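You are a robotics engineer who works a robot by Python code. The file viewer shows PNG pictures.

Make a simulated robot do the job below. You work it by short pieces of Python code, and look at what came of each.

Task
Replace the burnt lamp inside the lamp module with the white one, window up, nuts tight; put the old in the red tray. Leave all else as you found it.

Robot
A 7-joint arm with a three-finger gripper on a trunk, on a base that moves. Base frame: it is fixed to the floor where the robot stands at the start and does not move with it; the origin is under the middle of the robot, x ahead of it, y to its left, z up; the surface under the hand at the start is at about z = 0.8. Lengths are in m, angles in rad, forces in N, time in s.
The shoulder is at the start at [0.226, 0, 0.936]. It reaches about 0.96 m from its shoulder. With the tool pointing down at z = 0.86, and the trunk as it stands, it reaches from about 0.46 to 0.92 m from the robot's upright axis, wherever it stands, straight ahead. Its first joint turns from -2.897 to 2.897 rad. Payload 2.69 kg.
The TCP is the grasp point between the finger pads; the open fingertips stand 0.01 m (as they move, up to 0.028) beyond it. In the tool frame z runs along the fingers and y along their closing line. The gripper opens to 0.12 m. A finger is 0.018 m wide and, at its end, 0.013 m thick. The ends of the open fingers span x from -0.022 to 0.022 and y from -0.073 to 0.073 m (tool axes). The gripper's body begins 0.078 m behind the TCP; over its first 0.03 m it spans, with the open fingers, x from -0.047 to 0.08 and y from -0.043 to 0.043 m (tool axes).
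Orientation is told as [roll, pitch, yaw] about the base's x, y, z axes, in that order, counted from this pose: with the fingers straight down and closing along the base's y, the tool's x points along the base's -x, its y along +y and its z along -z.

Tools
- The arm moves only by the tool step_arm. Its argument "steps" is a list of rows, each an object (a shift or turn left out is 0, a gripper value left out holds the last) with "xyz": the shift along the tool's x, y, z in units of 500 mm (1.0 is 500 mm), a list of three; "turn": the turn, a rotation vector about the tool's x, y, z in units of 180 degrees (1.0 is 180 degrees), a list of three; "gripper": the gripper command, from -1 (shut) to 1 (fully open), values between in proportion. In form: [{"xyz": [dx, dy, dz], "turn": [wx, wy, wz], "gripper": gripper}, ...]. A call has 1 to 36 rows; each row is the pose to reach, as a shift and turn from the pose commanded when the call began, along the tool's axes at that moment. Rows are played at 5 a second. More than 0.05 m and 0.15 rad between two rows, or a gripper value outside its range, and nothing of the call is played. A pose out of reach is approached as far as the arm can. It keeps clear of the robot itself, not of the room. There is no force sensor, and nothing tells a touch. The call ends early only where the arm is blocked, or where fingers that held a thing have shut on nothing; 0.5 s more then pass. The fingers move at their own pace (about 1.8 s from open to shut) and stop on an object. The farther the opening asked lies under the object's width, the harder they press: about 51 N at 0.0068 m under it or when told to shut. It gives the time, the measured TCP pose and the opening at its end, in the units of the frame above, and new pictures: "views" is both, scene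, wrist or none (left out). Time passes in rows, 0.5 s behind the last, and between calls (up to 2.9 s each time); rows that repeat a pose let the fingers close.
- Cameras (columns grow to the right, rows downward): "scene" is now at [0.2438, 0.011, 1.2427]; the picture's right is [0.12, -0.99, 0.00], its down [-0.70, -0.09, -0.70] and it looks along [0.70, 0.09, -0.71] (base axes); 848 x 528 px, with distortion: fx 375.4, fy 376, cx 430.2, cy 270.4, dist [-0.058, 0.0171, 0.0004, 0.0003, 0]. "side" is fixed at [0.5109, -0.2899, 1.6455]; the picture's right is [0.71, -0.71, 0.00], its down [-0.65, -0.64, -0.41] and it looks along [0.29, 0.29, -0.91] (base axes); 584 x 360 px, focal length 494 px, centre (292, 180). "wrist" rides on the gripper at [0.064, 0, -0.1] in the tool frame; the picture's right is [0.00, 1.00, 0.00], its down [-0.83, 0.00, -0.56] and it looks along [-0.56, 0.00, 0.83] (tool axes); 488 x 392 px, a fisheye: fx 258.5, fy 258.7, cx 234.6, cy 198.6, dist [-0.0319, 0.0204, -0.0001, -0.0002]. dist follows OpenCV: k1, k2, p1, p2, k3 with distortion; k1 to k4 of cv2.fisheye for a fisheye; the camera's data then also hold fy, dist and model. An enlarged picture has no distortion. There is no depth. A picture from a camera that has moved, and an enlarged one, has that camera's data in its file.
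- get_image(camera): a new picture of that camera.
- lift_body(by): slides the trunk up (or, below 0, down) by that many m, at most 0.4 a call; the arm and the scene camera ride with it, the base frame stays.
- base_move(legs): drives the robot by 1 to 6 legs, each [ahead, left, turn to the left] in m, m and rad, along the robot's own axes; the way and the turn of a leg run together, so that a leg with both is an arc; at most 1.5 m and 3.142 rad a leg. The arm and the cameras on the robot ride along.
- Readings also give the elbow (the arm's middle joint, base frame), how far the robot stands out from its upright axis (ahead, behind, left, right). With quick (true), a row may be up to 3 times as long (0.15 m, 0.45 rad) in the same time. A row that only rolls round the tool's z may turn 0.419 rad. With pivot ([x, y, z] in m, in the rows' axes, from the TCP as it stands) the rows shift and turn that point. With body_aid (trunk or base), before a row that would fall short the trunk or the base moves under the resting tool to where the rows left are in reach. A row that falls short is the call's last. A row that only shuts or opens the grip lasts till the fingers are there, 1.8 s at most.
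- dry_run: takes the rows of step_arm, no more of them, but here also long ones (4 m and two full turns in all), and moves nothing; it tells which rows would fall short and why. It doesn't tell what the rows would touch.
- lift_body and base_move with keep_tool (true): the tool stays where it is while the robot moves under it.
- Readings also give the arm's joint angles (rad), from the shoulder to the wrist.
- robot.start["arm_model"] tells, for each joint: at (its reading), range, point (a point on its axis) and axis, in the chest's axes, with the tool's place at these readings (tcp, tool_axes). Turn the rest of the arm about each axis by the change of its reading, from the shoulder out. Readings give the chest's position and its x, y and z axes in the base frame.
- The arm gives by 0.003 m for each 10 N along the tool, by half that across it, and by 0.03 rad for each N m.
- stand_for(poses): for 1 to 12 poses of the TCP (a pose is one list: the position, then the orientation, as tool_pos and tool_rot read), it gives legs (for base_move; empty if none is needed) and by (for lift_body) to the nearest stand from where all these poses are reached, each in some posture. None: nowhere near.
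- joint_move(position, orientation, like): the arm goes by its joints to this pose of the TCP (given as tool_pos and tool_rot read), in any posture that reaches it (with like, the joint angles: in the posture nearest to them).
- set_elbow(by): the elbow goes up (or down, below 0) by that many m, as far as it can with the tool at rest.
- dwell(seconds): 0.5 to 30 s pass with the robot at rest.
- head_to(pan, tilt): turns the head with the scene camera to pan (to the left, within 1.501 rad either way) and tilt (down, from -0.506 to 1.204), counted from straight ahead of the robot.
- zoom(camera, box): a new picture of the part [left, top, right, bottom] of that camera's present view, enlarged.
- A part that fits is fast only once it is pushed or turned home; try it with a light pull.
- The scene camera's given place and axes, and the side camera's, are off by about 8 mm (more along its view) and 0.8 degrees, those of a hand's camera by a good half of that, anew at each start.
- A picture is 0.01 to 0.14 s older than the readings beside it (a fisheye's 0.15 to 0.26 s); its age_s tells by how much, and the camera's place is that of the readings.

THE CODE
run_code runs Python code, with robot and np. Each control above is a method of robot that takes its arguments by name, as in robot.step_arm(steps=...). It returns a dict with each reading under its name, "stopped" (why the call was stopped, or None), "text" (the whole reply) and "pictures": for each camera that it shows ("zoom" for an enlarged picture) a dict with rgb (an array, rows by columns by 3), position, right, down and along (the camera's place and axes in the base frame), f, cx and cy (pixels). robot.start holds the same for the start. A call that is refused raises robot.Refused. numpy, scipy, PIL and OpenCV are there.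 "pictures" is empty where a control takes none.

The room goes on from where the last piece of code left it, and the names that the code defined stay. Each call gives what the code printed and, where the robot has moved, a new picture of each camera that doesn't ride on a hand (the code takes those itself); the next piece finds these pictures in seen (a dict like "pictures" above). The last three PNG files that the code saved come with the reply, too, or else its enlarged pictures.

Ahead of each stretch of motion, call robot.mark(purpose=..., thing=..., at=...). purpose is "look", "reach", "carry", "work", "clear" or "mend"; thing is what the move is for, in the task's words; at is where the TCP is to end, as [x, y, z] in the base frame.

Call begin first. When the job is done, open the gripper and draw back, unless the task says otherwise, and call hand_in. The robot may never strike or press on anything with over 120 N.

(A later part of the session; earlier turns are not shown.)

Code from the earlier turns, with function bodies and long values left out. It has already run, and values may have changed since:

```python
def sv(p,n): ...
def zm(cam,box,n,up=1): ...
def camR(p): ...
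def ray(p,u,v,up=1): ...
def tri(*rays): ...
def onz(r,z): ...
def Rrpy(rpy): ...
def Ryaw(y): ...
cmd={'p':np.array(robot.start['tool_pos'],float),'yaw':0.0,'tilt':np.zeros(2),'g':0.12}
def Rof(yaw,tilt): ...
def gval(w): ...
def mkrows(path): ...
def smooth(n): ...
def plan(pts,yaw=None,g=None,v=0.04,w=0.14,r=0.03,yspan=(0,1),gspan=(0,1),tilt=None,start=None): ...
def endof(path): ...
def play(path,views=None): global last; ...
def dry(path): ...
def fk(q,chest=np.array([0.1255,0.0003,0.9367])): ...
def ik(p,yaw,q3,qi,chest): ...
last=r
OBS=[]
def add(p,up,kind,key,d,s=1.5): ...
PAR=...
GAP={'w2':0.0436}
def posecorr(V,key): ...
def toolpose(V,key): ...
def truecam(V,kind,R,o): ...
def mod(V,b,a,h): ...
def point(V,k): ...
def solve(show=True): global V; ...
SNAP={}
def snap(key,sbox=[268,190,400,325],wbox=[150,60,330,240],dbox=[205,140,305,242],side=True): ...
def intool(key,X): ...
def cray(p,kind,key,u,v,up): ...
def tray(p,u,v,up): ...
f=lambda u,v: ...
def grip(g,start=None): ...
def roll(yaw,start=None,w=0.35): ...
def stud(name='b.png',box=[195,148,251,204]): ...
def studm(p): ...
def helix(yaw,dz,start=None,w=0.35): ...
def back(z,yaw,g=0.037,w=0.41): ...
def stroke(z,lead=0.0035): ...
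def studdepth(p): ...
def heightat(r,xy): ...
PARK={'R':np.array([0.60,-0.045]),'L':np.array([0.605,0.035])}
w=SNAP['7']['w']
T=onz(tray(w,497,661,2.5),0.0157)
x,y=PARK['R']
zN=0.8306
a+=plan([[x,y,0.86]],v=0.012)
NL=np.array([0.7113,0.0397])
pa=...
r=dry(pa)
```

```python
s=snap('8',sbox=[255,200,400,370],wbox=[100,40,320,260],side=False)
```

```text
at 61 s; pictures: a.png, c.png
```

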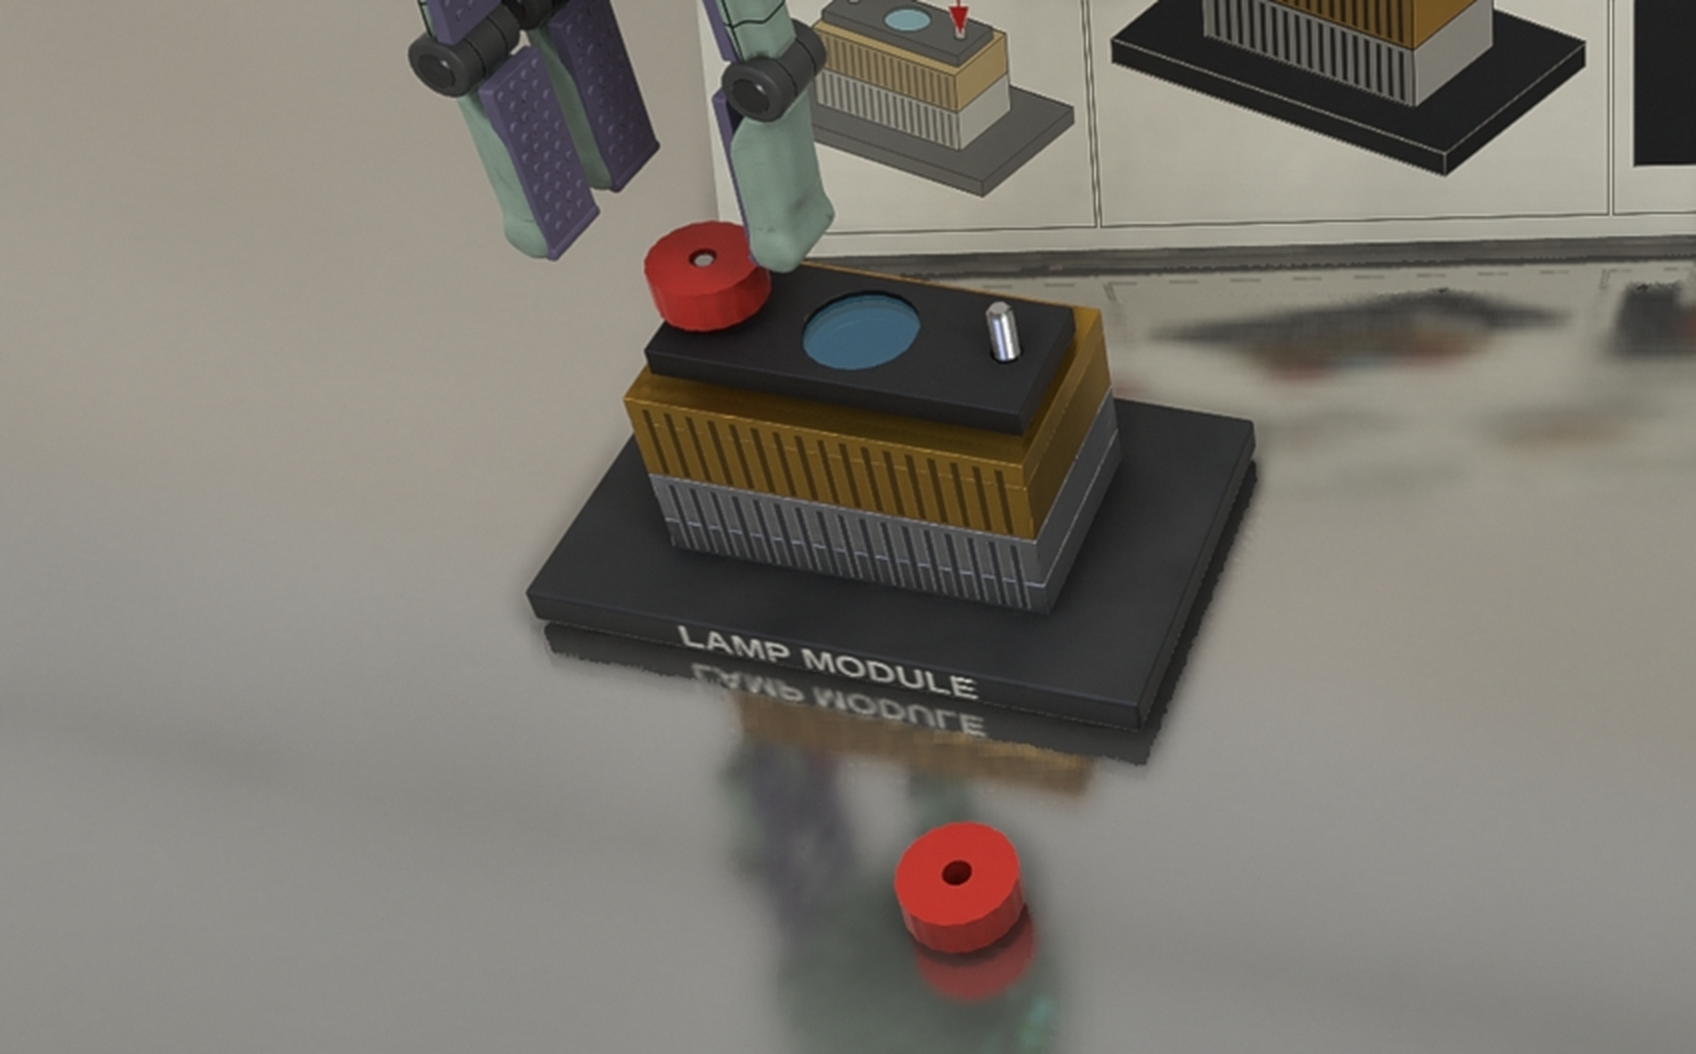

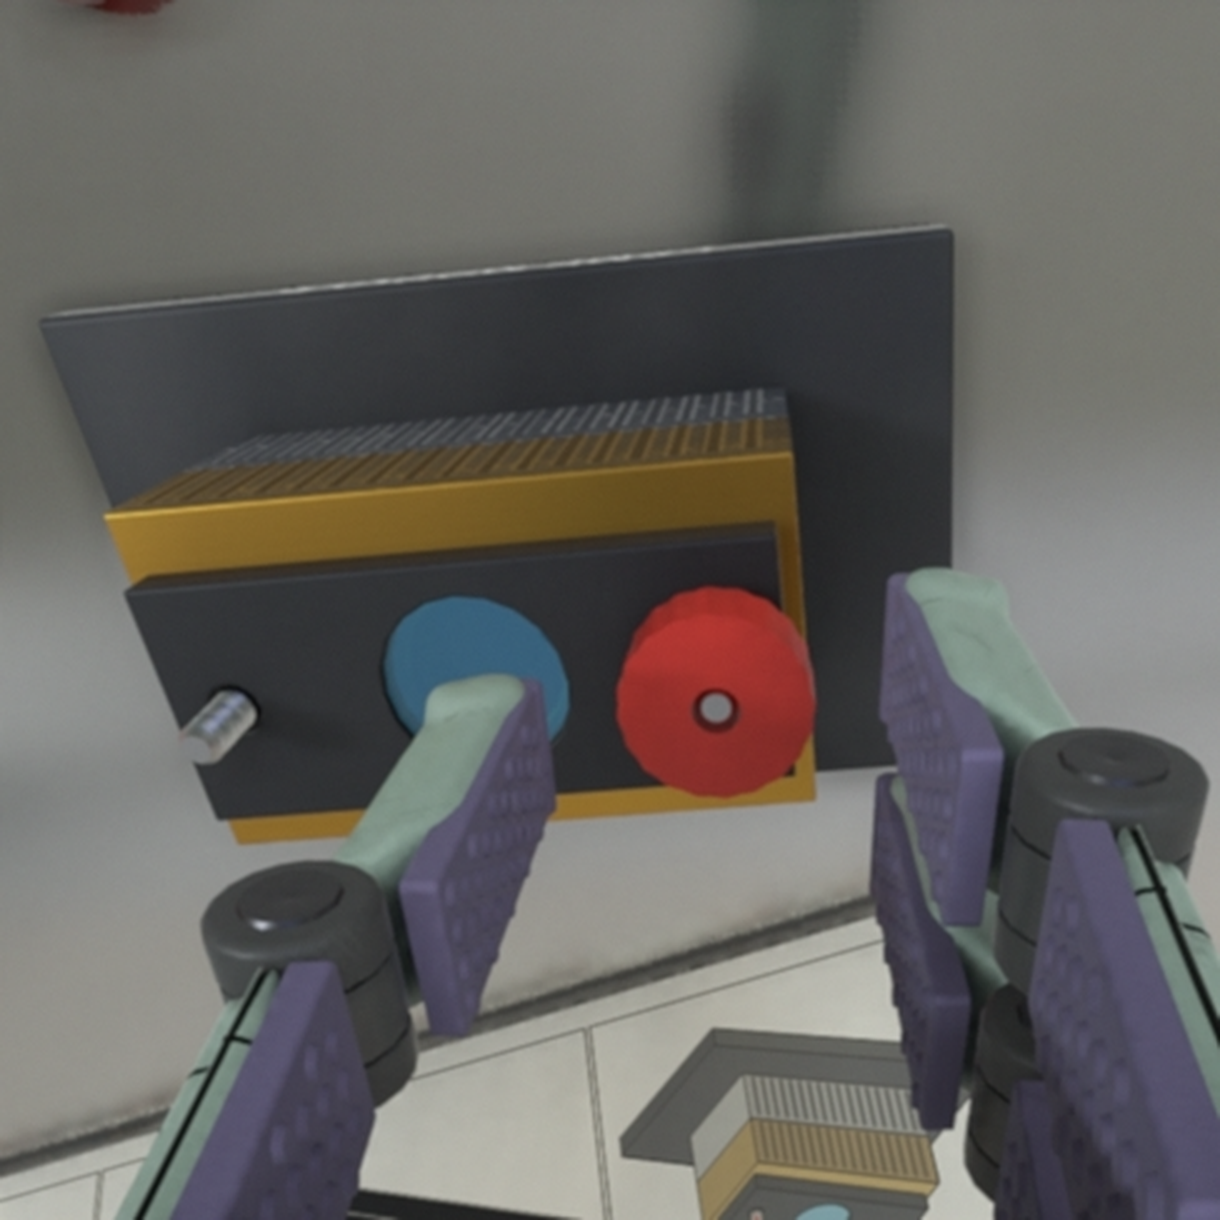

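```python
s=SNAP['8']; GAP['w8']=0.0417
add(s['w'],2.5,'wrist','w8',dict(baseFR=(40,321),baseFL=(953,230),goldFR=(106,516),goldFL=(793,453),goldBL=(815,800),goldBR=(239,844),plFR=(125,591),nutL=(716,711)),1.5)
add(s['w'],2.5,'wrist','w8',{'f:w8:0':(889,578),'f:w8:1':(879,713),'f:w8:2':(876,777),'f:w8:3':(869,890),'f:w8:4':(540,683),'f:w8:5':(557,809)},3)
add(s['s'],2,'scene','s8',{'f:w8:0':(556,260),'f:w8:1':(600,212),'f:w8:2':(618,191),'f:w8:3':(660,146)},2.5)
add(s['s'],2,'scene','s8',dict(baseFL=(526,593),baseFR=(1139,705),baseBR=(1253,421),goldFL=(624,398),goldFR=(1023,465),goldBR=(1100,310),stFL=(650,474),stFR=(1035,540),nutL=(703,258)))
solve(False)
def offs(key,X):
    t=toolpose(V,key); d=intool(key,X); w=t[0]@np.array([d[0],d[1],0]); print('in tool',d,'world off',w,'tool',t[1],'z axis',t[0][:,2]); return w
w=offs('w8',point(V,'nutL')); print(point(V,'nutL'),point(V,'nutR'))
print('parked',onz(cray(s['s'],'scene','s8',957,872,2),V['c'][2]+0.015))
NL=NL+0.7*w[:2]; print(NL)
play(plan([[*NL,0.918],[*NL,0.9042]],v=0.01,r=0.004))
```

```text
rms 0.6699062709999977 [('s2', 'sbFR', array([2.7, 2. ])), ('d', 'plFR', array([0.5, 2.8]))]
in tool [-0.0008 -0.0001  0.0404] world off [ 0.0007 -0.0003 -0.    ] tool [0.7107 0.0393 0.9287] z axis [-0.0035 -0.0042 -1.    ]
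[0.7113 0.0388 0.8884] [ 0.7051 -0.035   0.8884]
parked [ 0.5969 -0.0461  0.8173]
[0.7118 0.0395]
t 61.7 cmd [0.7118 0.0395 0.9042] -0.17 pos [0.7113, 0.0391, 0.9033] rot [-0.004, 0.002, -0.172] gap 0.0417 
   q [-1.457, 1.831, 1.258, 1.752, 1.246, 1.82, 2.936] elbow [0.378, 0.1371, 1.0409] chest [0.2042, -0.2025, 0.9371]
at 62 s; pictures: scene, side
```

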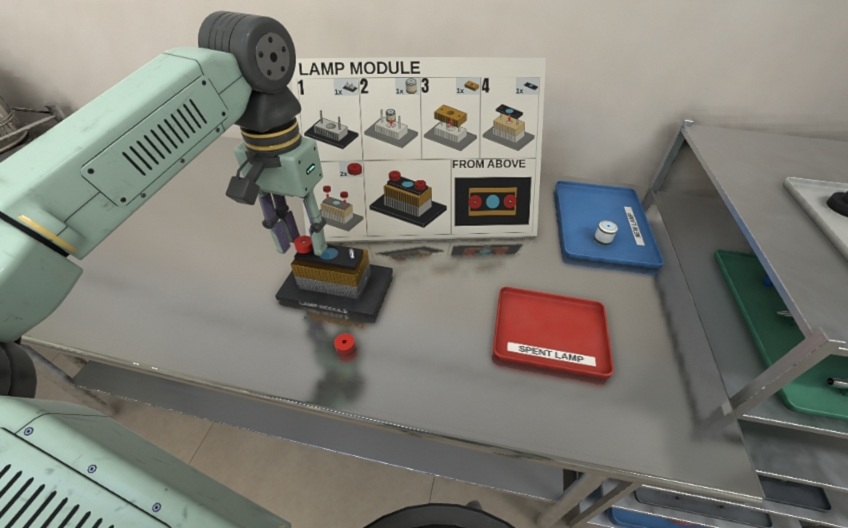

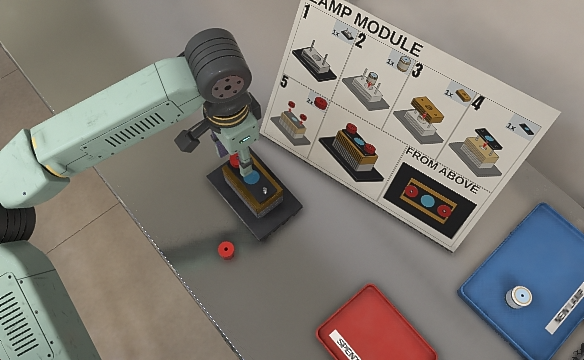

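```python
pT,m=stud(); dT=studdepth(pT)
```

```text
{'hole': array([ 0.0016, -0.0002,  0.0157]), 'd': array([5.8185, 6.7048]), 'depth_mm': np.float64(0.9), 'dy_mm': np.float64(0.0), 'area': np.float64(11.3)}
{'hole': array([ 0.0016, -0.0002,  0.0157]), 'd': array([5.8185, 6.7048]), 'depth_mm': np.float64(0.9), 'dy_mm': np.float64(0.0), 'area': np.float64(11.3)}
edge depth 0.98 contrast 25.0
at 62 s; pictures: b.png
```

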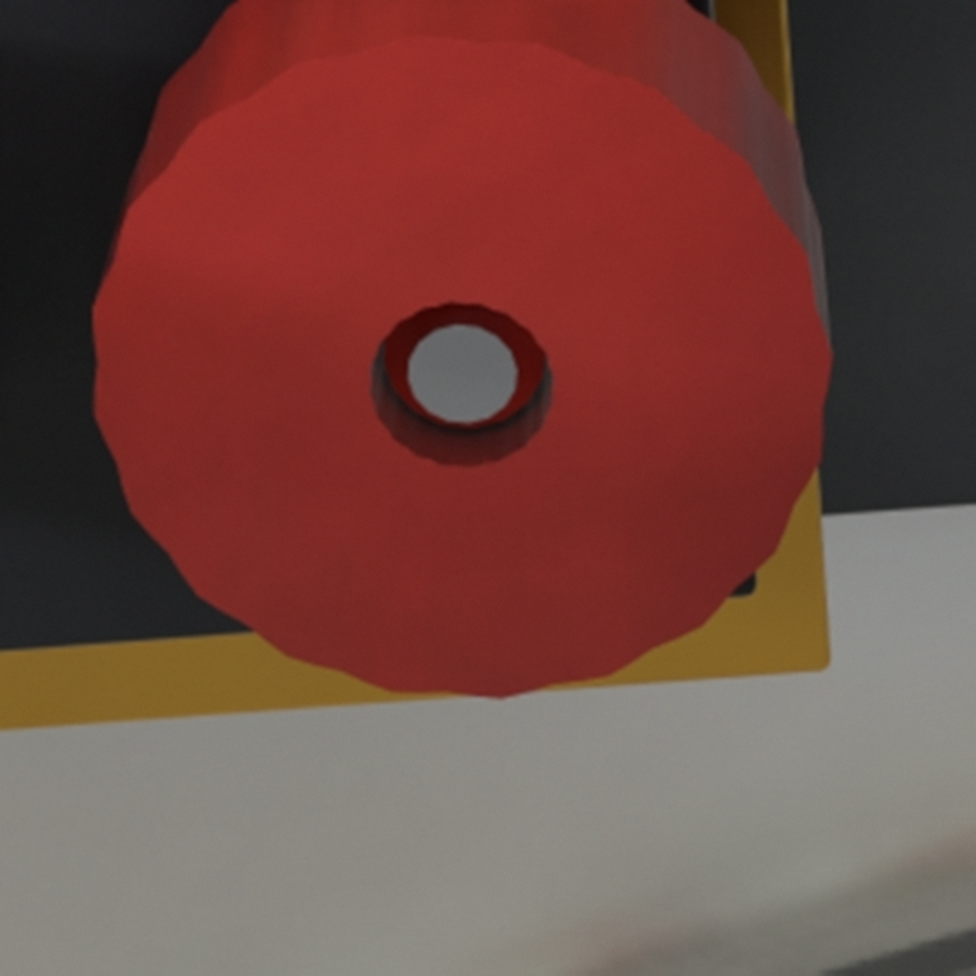

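```python
NL=np.array([0.7108,0.0395]); Y0,Y1=-0.17,5.63
robot.mark(purpose='work',thing='left nut (unscrew)',at=[*NL,0.911])
a=[(np.array([*NL,0.9042]),Y0,0.034,cmd['tilt'])]; a+=grip(0.019,endof(a)); a+=helix(Y1,0.0015,start=endof(a),w=0.4)
r=dry(a); assert 'every row' in r['text']
play(a); p,m=stud(); d=studdepth(p); nL=1
if 1.5<d<2.4:
  for k in range(4):
    stroke(0.9042+0.00092*nL,lead=0.0015 if nL<3 else 0.0035); nL+=1
    p,m=stud(); d1=studdepth(p); lag=cmd['p'][2]-last['tool_pos'][2]; print('stroke',nL,'lag',lag)
    if d1-d>1.5 or d1-d<0.5: break
    d=d1
s=zm('scene',[255,190,400,325],'a.png',1.5)
```

```text
every row is in reach
t 66.3 cmd [0.7108 0.0395 0.9057] 5.63 pos [0.7101, 0.0374, 0.9049] rot [0.004, -0.002, -0.653] gap 0.0261 
   q [-1.497, 1.951, 1.344, 1.759, 1.154, 1.703, -2.824] elbow [0.3633, 0.1248, 1.0752] chest [0.2052, -0.2024, 0.9374]
{'hole': array([-0.0006,  0.0002,  0.0157]), 'd': array([5.7805, 6.7514]), 'depth_mm': np.float64(1.79), 'dy_mm': np.float64(-0.0), 'area': np.float64(11.2)}
{'hole': array([-0.0006,  0.0002,  0.0157]), 'd': array([5.7805, 6.7514]), 'depth_mm': np.float64(1.79), 'dy_mm': np.float64(-0.0), 'area': np.float64(11.2)}
edge depth 1.8 contrast 27.2
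t 70.4 cmd [0.7108 0.0395 0.9051] -0.17 pos [0.7108, 0.0393, 0.9046] rot [-0.003, -0.002, -0.174] gap 0.0368 
   q [-1.449, 1.801, 1.23, 1.752, 1.269, 1.85, 2.927] elbow [0.381, 0.1352, 1.0284] chest [0.2053, -0.2024, 0.937]
t 74.8 cmd [0.7108 0.0395 0.9066] 5.63 pos [0.7112, 0.0379, 0.9049] rot [0.0, 0.003, -0.655] gap 0.026 
   q [-1.499, 1.977, 1.365, 1.754, 1.133, 1.686, -2.812] elbow [0.3623, 0.1192, 1.0864] chest [0.2054, -0.2024, 0.9375]
{'hole': array([-0.0004,  0.0003,  0.0157]), 'd': array([5.8792, 6.7661]), 'depth_mm': np.float64(2.63), 'dy_mm': np.float64(-0.0), 'area': np.float64(11.1)}
{'hole': array([-0.0004,  0.0003,  0.0157]), 'd': array([5.8792, 6.7661]), 'depth_mm': np.float64(2.63), 'dy_mm': np.float64(-0.0), 'area': np.float64(11.1)}
edge depth 2.66 contrast 22.8
stroke 2 lag 0.0017199999999999438
t 79.0 cmd [0.7108 0.0395 0.906 ] -0.17 pos [0.7089, 0.0385, 0.9045] rot [-0.004, -0.004, -0.173] gap 0.0363 
   q [-1.459, 1.808, 1.234, 1.759, 1.262, 1.841, 2.927] elbow [0.3769, 0.1358, 1.035] chest [0.205, -0.2034, 0.9375]
t 83.5 cmd [0.7108 0.0395 0.9075] 5.63 pos [0.7095, 0.0383, 0.9056] rot [0.002, 0.007, -0.656] gap 0.0262 
   q [-1.499, 1.963, 1.353, 1.756, 1.145, 1.703, -2.815] elbow [0.3644, 0.1219, 1.0813] chest [0.2049, -0.2034, 0.9372]
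{'hole': array([-0.0018,  0.0001,  0.0157]), 'd': array([5.8912, 6.7373]), 'depth_mm': np.float64(3.25), 'dy_mm': np.float64(-0.0), 'area': np.float64(9.3)}
{'hole': array([-0.0018,  0.0001,  0.0157]), 'd': array([5.8912, 6.7373]), 'depth_mm': np.float64(3.25), 'dy_mm': np.float64(-0.0), 'area': np.float64(9.3)}
edge depth 3.59 contrast 16.7
stroke 3 lag 0.0019399999999999418
t 87.8 cmd [0.7108 0.0395 0.907 ] -0.17 pos [0.7102, 0.0392, 0.9061] rot [-0.003, -0.001, -0.173] gap 0.037 
   q [-1.454, 1.808, 1.23, 1.756, 1.262, 1.847, 2.927] elbow [0.3812, 0.1372, 1.0311] chest [0.206, -0.2034, 0.9358]
t 92.2 cmd [0.7108 0.0395 0.9105] 5.63 pos [0.7091, 0.0387, 0.9076] rot [-0.002, -0.002, -0.659] gap 0.0259 
   q [-1.497, 1.957, 1.342, 1.752, 1.145, 1.71, -2.815] elbow [0.3647, 0.1241, 1.0781] chest [0.2062, -0.2033, 0.9354]
{'hole': array([0.0003, 0.0003, 0.0157]), 'd': array([5.8834, 6.7332]), 'depth_mm': np.float64(4.25), 'dy_mm': np.float64(0.01), 'area': np.float64(6.0)}
{'hole': array([0.0003, 0.0003, 0.0157]), 'd': array([5.8834, 6.7332]), 'depth_mm': np.float64(4.25), 'dy_mm': np.float64(0.01), 'area': np.float64(6.0)}
edge depth 4.63 contrast 7.6
stroke 4 lag 0.0028599999999999737
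t 96.5 cmd [0.7108 0.0395 0.9079] -0.17 pos [0.7092, 0.0387, 0.9081] rot [-0.002, -0.001, -0.174] gap 0.0367 
   q [-1.447, 1.796, 1.216, 1.752, 1.272, 1.868, 2.923] elbow [0.3818, 0.1413, 1.0281] chest [0.206, -0.2034, 0.9356]
t 101.1 cmd [0.7108 0.0395 0.9114] 5.63 pos [0.7103, 0.0382, 0.9109] rot [-0.002, -0.001, -0.653] gap 0.0262 
   q [-1.501, 1.984, 1.358, 1.749, 1.121, 1.691, -2.81] elbow [0.3636, 0.1181, 1.0888] chest [0.206, -0.2034, 0.936]
{'hole': array([0.0006, 0.0005, 0.0157]), 'd': array([5.6874, 6.6122]), 'depth_mm': np.float64(3.18), 'dy_mm': np.float64(-0.35), 'area': np.float64(3.0)}
{'hole': array([0.0006, 0.0005, 0.0157]), 'd': array([5.6874, 6.6122]), 'depth_mm': np.float64(3.18), 'dy_mm': np.float64(-0.35), 'area': np.float64(3.0)}
edge depth 8.22 contrast 4.2
stroke 5 lag 0.00047999999999992493
at 101 s; pictures: scene, side, b.png, a.png
```

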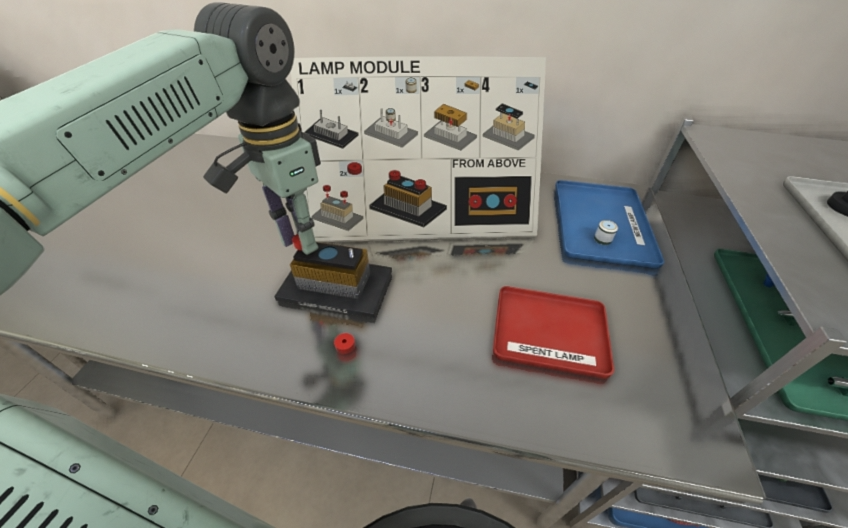

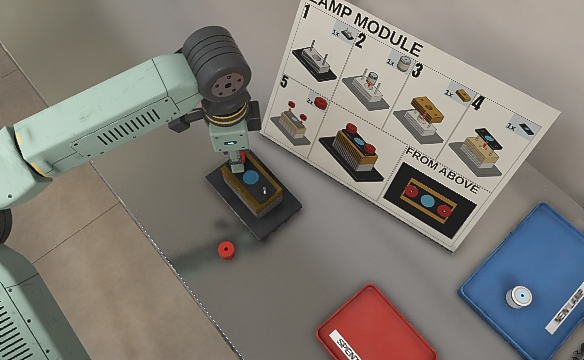

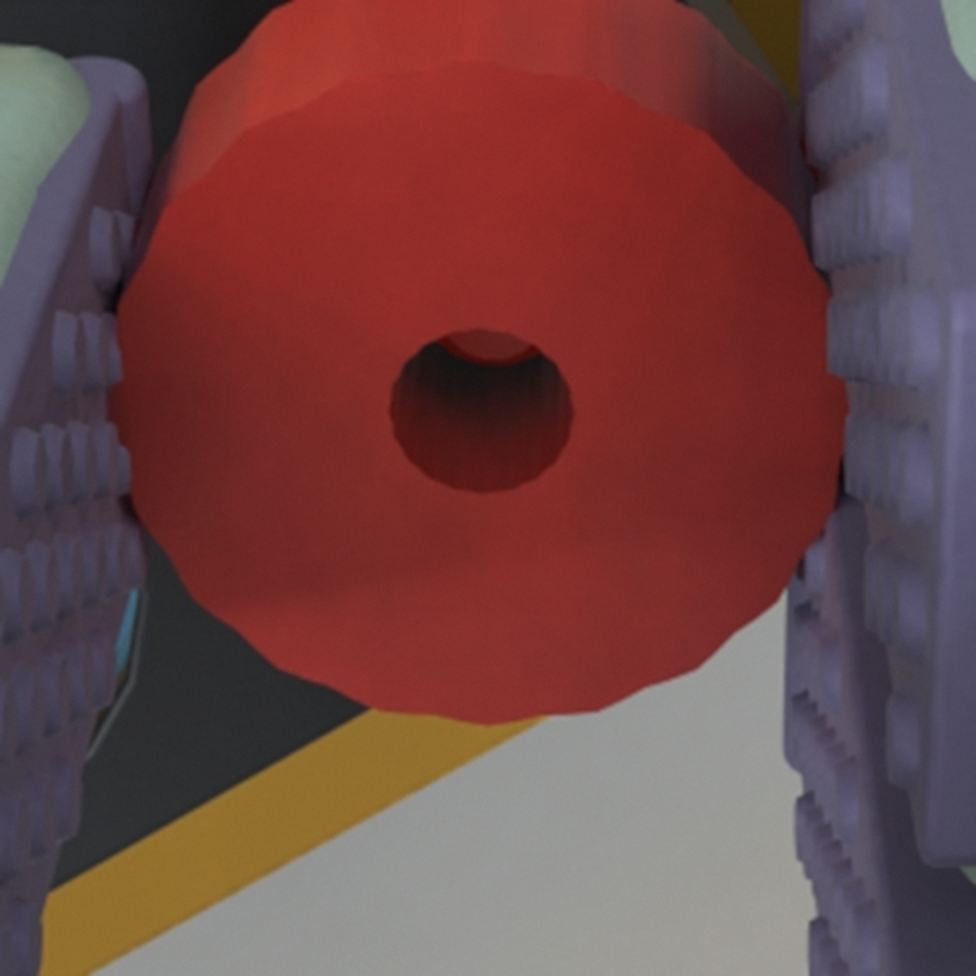

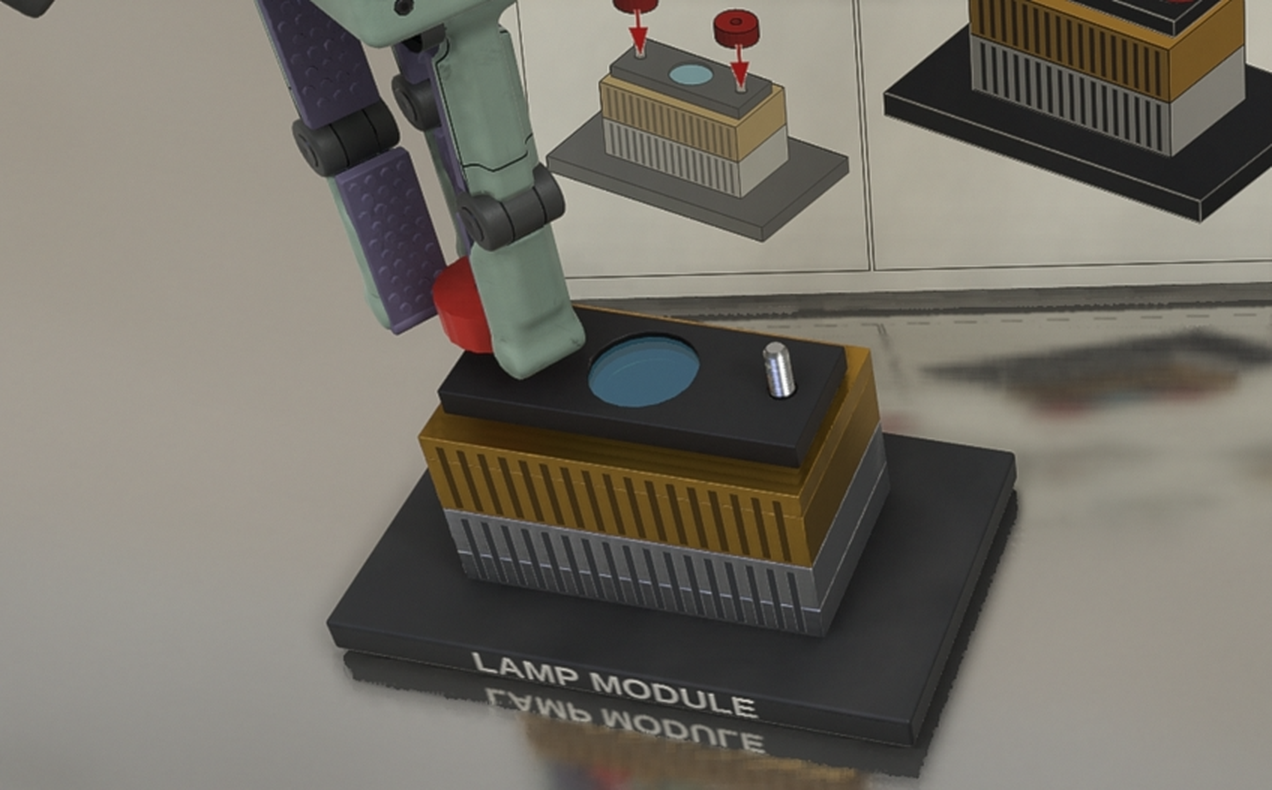

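```python
x,y=PARK['L']; YM=1.5*np.pi+V['yaw'][0]+0.002; C=np.array([0.7083,0.0025]); print(YM,V['c'])
pa=plan([[*NL,0.926]],v=0.008)
pa+=plan([[*NL,0.944],[0.66,y,0.944],[x,y,0.91],[x,y,zN+0.012]],yaw=5.15,v=0.03,r=0.02,yspan=(0.05,0.9),start=endof(pa))
pa+=plan([[x,y,zN+0.0004]],v=0.004,start=endof(pa))
r=dry(pa); assert 'every row' in r['text']
robot.mark(purpose='carry',thing='left nut',at=[x,y,zN]); play(pa)
robot.mark(purpose='clear',thing='left nut',at=[x,y,0.86])
a=grip(0.042); a+=plan([[x,y,0.86]],v=0.012); play(a)
pa=plan([[x+0.005,y,0.94],[C[0]-0.005,C[1],0.945],[*C,0.925]],yaw=YM,g=0.052,v=0.03,r=0.04,yspan=(0.02,0.9))
r=dry(pa); assert 'every row' in r['text']
robot.mark(purpose='reach',thing='window plate',at=[*C,0.895]); play(pa)
```

```text
4.631573764485374 [0.7082 0.0019 0.8023]
every row is in reach
t 104.3 cmd [0.605 0.035 0.831] 5.15 pos [0.6033, 0.0351, 0.8317] rot [-0.002, -0.002, -1.134] gap 0.0262 
   q [-1.787, 1.772, 1.306, 2.154, 1.253, 1.677, -2.419] elbow [0.2652, 0.1442, 1.0158] chest [0.206, -0.2034, 0.9361]
t 106.1 cmd [0.605 0.035 0.86 ] 5.15 pos [0.6036, 0.0355, 0.8588] rot [-0.004, -0.002, -1.134] gap 0.0417 
   q [-1.785, 1.808, 1.25, 2.121, 1.196, 1.71, -2.409] elbow [0.2643, 0.1458, 1.0309] chest [0.206, -0.2034, 0.936]
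every row is in reach
t 108.3 cmd [0.7083 0.0025 0.925 ] 4.632 pos [0.7084, 0.0003, 0.924] rot [-0.006, -0.001, -1.652] gap 0.0518 
   q [-1.426, 1.881, 1.227, 1.787, 1.18, 1.826, -1.958] elbow [0.3868, 0.1273, 1.0582] chest [0.206, -0.2034, 0.9359]
at 108 s; pictures: scene, side
```

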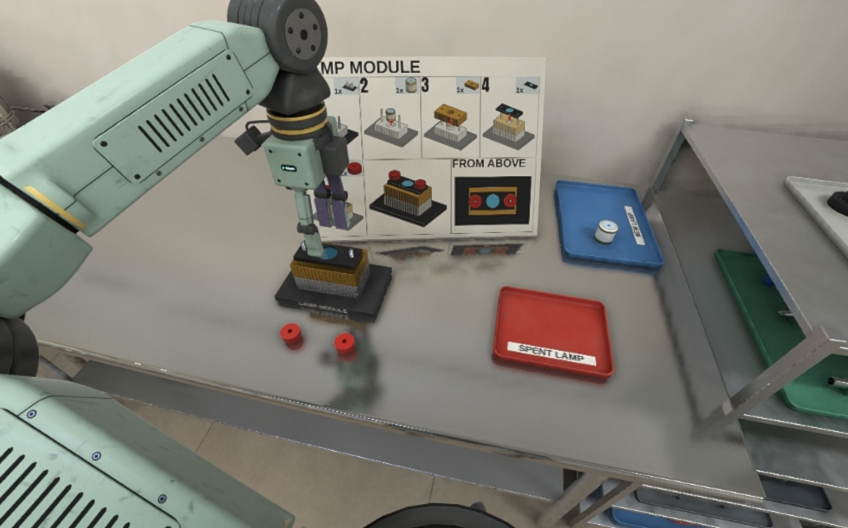

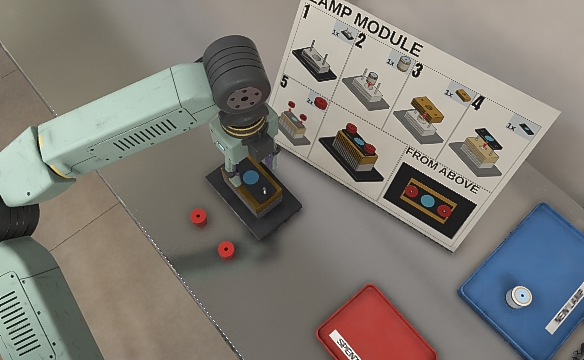

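```python
s=snap('9',sbox=[255,200,400,370],wbox=[110,0,350,240],dbox=[180,140,305,265])
```

```text
at 108 s; pictures: a.png, c.png, b.png
```

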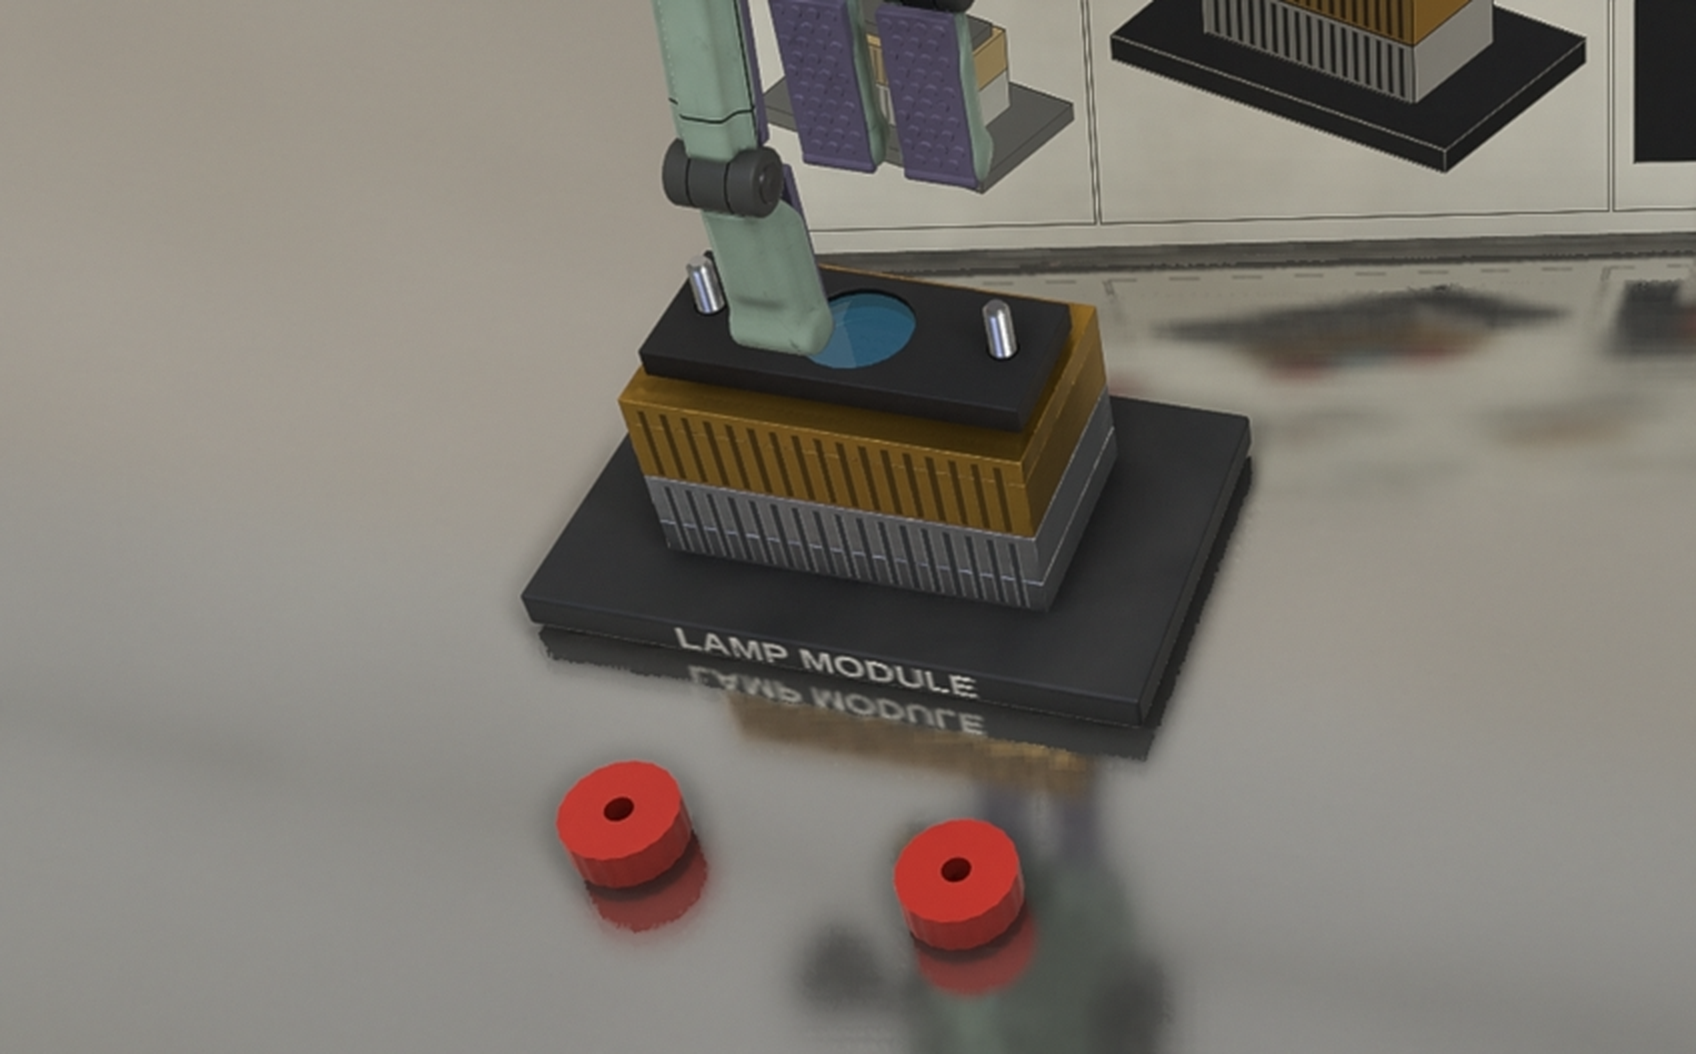

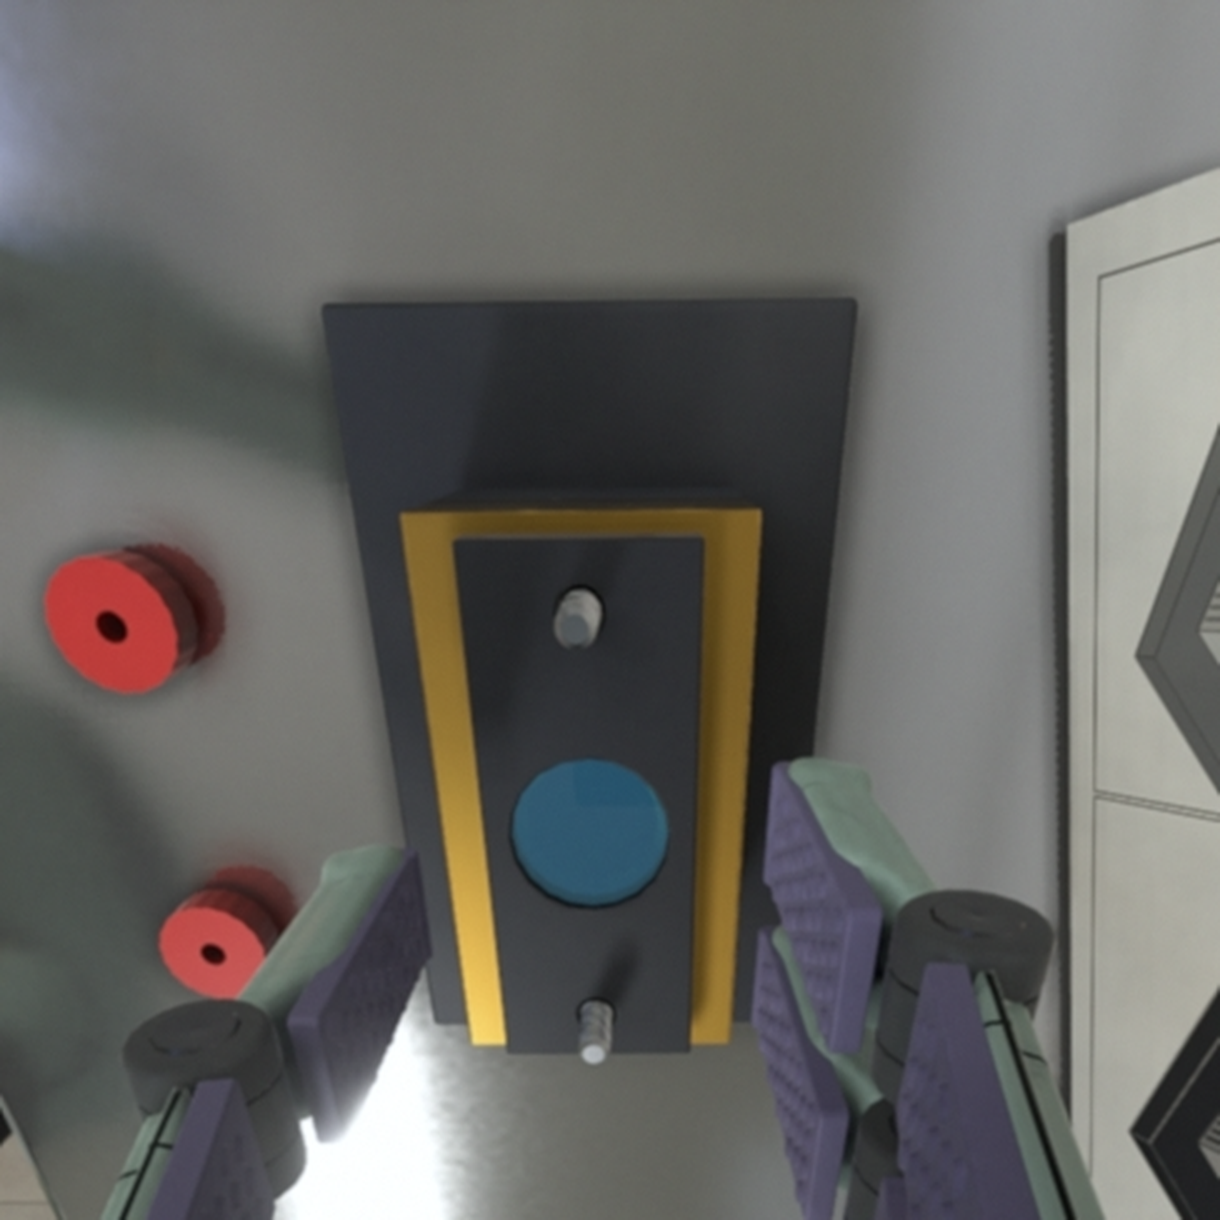

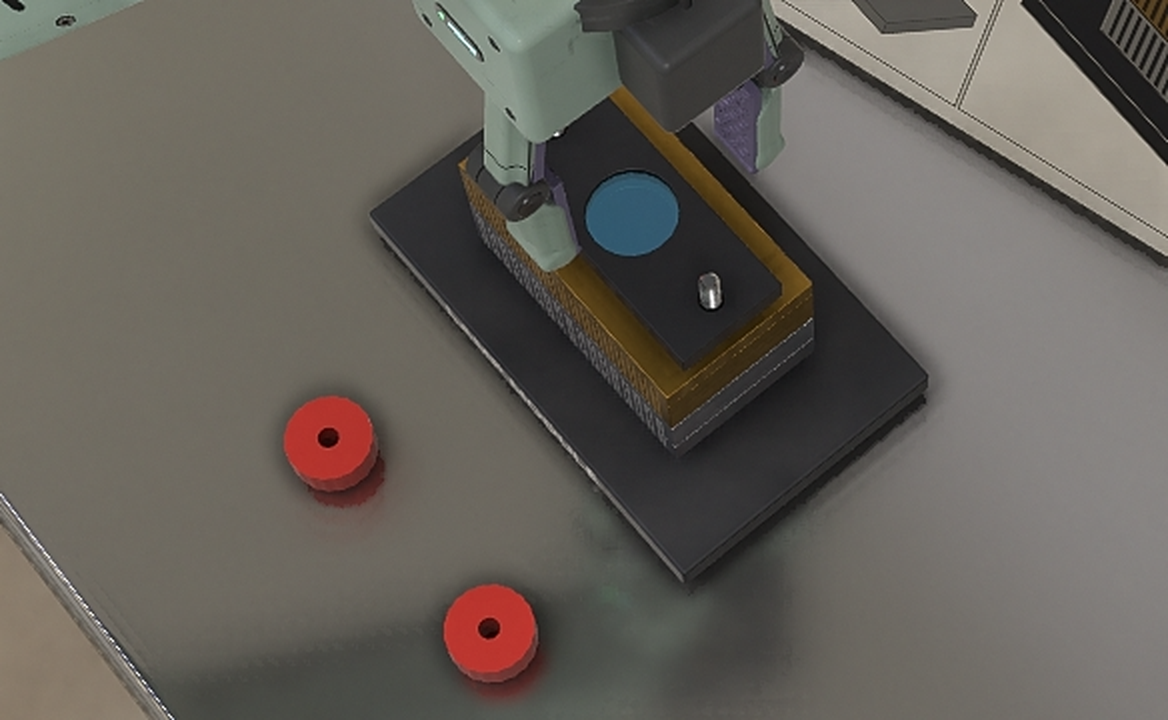

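```python
_point=point
def point(V,k):
    if '@' in k:
        k,e=k.split('@'); V=dict(V); m=V['m'+e]; V['c']=V['c']+[m[0],m[1],0]; V['yaw']=V['yaw']+m[2]
    if k=='ctr': return mod(V,0,0,0)
    return _point(V,k)
def at(d,e): return {k+'@'+e:v for k,v in d.items()}
s=SNAP['9']; GAP['w9']=0.0518; PAR['m1']=([0,0,0],[.01,.01,.1]); PAR['hs']=([0.085],0.003); PAR['pkL']=([0.605,0.035,0.817],0.02); PAR['pkR']=([0.6,-0.045,0.817],0.02); PAR['tipw9']=([0.027],0.002)
add(s['w'],2.5,'wrist','w9',at(dict(baseFL=(322,305),baseBL=(858,298),baseFR=(435,1024),goldFL=(401,513),goldBL=(762,509),goldBR=(729,1044),goldFR=(472,1046),studL=(574,629),studR=(594,1053)),'1'),1.5)
add(s['w'],2.5,'wrist','w9',dict(pkL=(112,627),pkR=(213,954)))
add(s['w'],2.5,'wrist','w9',{'f:w9:0':(773,765),'f:w9:1':(763,878),'f:w9:2':(759,930),'f:w9:3':(751,1020),'f:w9:4':(417,851),'f:w9:5':(433,953)},3)
add(s['s'],2,'scene','s9',at(dict(baseFL=(520,596),baseFR=(1140,701),baseBR=(1249,417),goldFL=(618,400),goldFR=(1022,462),goldBR=(1096,306),stFL=(644,476),stFR=(1034,537),studL=(698,262),studR=(995,306)),'1'))
add(s['s'],2,'scene','s9',dict(pkL=(618,809),pkR=(956,869)))
add(s['s'],2,'scene','s9',{'f:w9:0':(803,163),'f:w9:1':(871,173),'f:w9:2':(905,178),'f:w9:3':(975,188)},2.5)
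add(s['d'],2,'side','d',at(dict(baseFL=(369,214),baseFR=(685,574),baseBR=(928,376),goldFL=(459,165),goldFR=(668,398),goldBR=(812,283),studR=(709,280)),'1'))
add(s['d'],2,'side','d',dict(pkL=(328,437),pkR=(489,628)))
add(s['d'],2,'side','d',{'f:w9:3':(753,174)},2.5)
solve(1)
w=offs('w9',point(V,'ctr@1')+[0,0,0.067])
def toolyaw(key):
    Rt=toolpose(V,key)[0]; return np.arctan2(-Rt[1,0],-Rt[0,0])%(2*np.pi)
print(point(V,'ctr@1'),1.5*np.pi+V['yaw']+V['m1'][2],toolyaw('w9'),V['nw9'])
```

```text
rms 0.6267642769478942 [('s2', 'sbFR', array([2.7, 2.1])), ('d', 'plFR', array([0.5, 2.9]))]
c [0.7083 0.0021 0.8022] +- [0.0003 0.0003 0.001 ]
yaw [-0.0828] +- [0.0019]
base [0.1592 0.0988 0.0096] +- [0.0003 0.0002 0.0003]
blk [0.0998 0.0553] +- [0.0002 0.0002]
h [0.0371 0.063  0.071  0.0861] +- [0.0003 0.0003 0.0003 0.0003]
pl [0.0934 0.0375] +- [0.0003 0.0003]
sp [0.0741] +- [0.0002]
lamp [ 0.8849 -0.4488  0.8368] +- [0.0014 0.001  0.0014]
tip [0.0277] +- [0.0009]
fw [0.0002 0.0003] +- [0.0001 0.0001]
scene [ 0.002  -0.0027 -0.0024  0.0019  0.0046 -0.0124] +- [0.0011 0.0014 0.0013 0.0022 0.0018 0.0014]
side [ 0.      0.0105 -0.0014  0.0082  0.0023 -0.0053] +- [0.0019 0.0022 0.0018 0.0026 0.0022 0.002 ]
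wrist [ 0.0068  0.0024 -0.0017 -0.0052  0.0001  0.0012] +- [0.0002 0.0005 0.0008 0.0014 0.0015 0.0017]
m1 [-0.0012  0.0002  0.014 ] +- [0.0002 0.0002 0.0016]
hs [0.0847] +- [0.0004]
pkL [0.6039 0.0349 0.8145] +- [0.0005 0.0005 0.0011]
pkR [ 0.5986 -0.0454  0.8144] +- [0.0005 0.0004 0.0011]
tipw9 [0.0272] +- [0.0009]
in tool [ 0.0007 -0.0017  0.0557] world off [-0.0016  0.0009  0.    ] tool [0.7091 0.0014 0.9249] z axis [-0.0071  0.0013 -1.    ]
[0.7071 0.0023 0.8022] [4.6436] 4.635344420297266 [-0.0011 -0.0004  0.0005  0.0012  0.001  -0.0006]
at 108 s; pictures: none, as the robot has not moved
```

```python
Sz=zm('scene',[325,235,380,290],'a.png',2)
Sn=zm('scene',[315,320,375,375],'b.png',2)
Wn=zm('wrist',[90,60,180,150],'c.png',2)
```

```text
at 108 s; pictures: a.png, b.png, c.png
```

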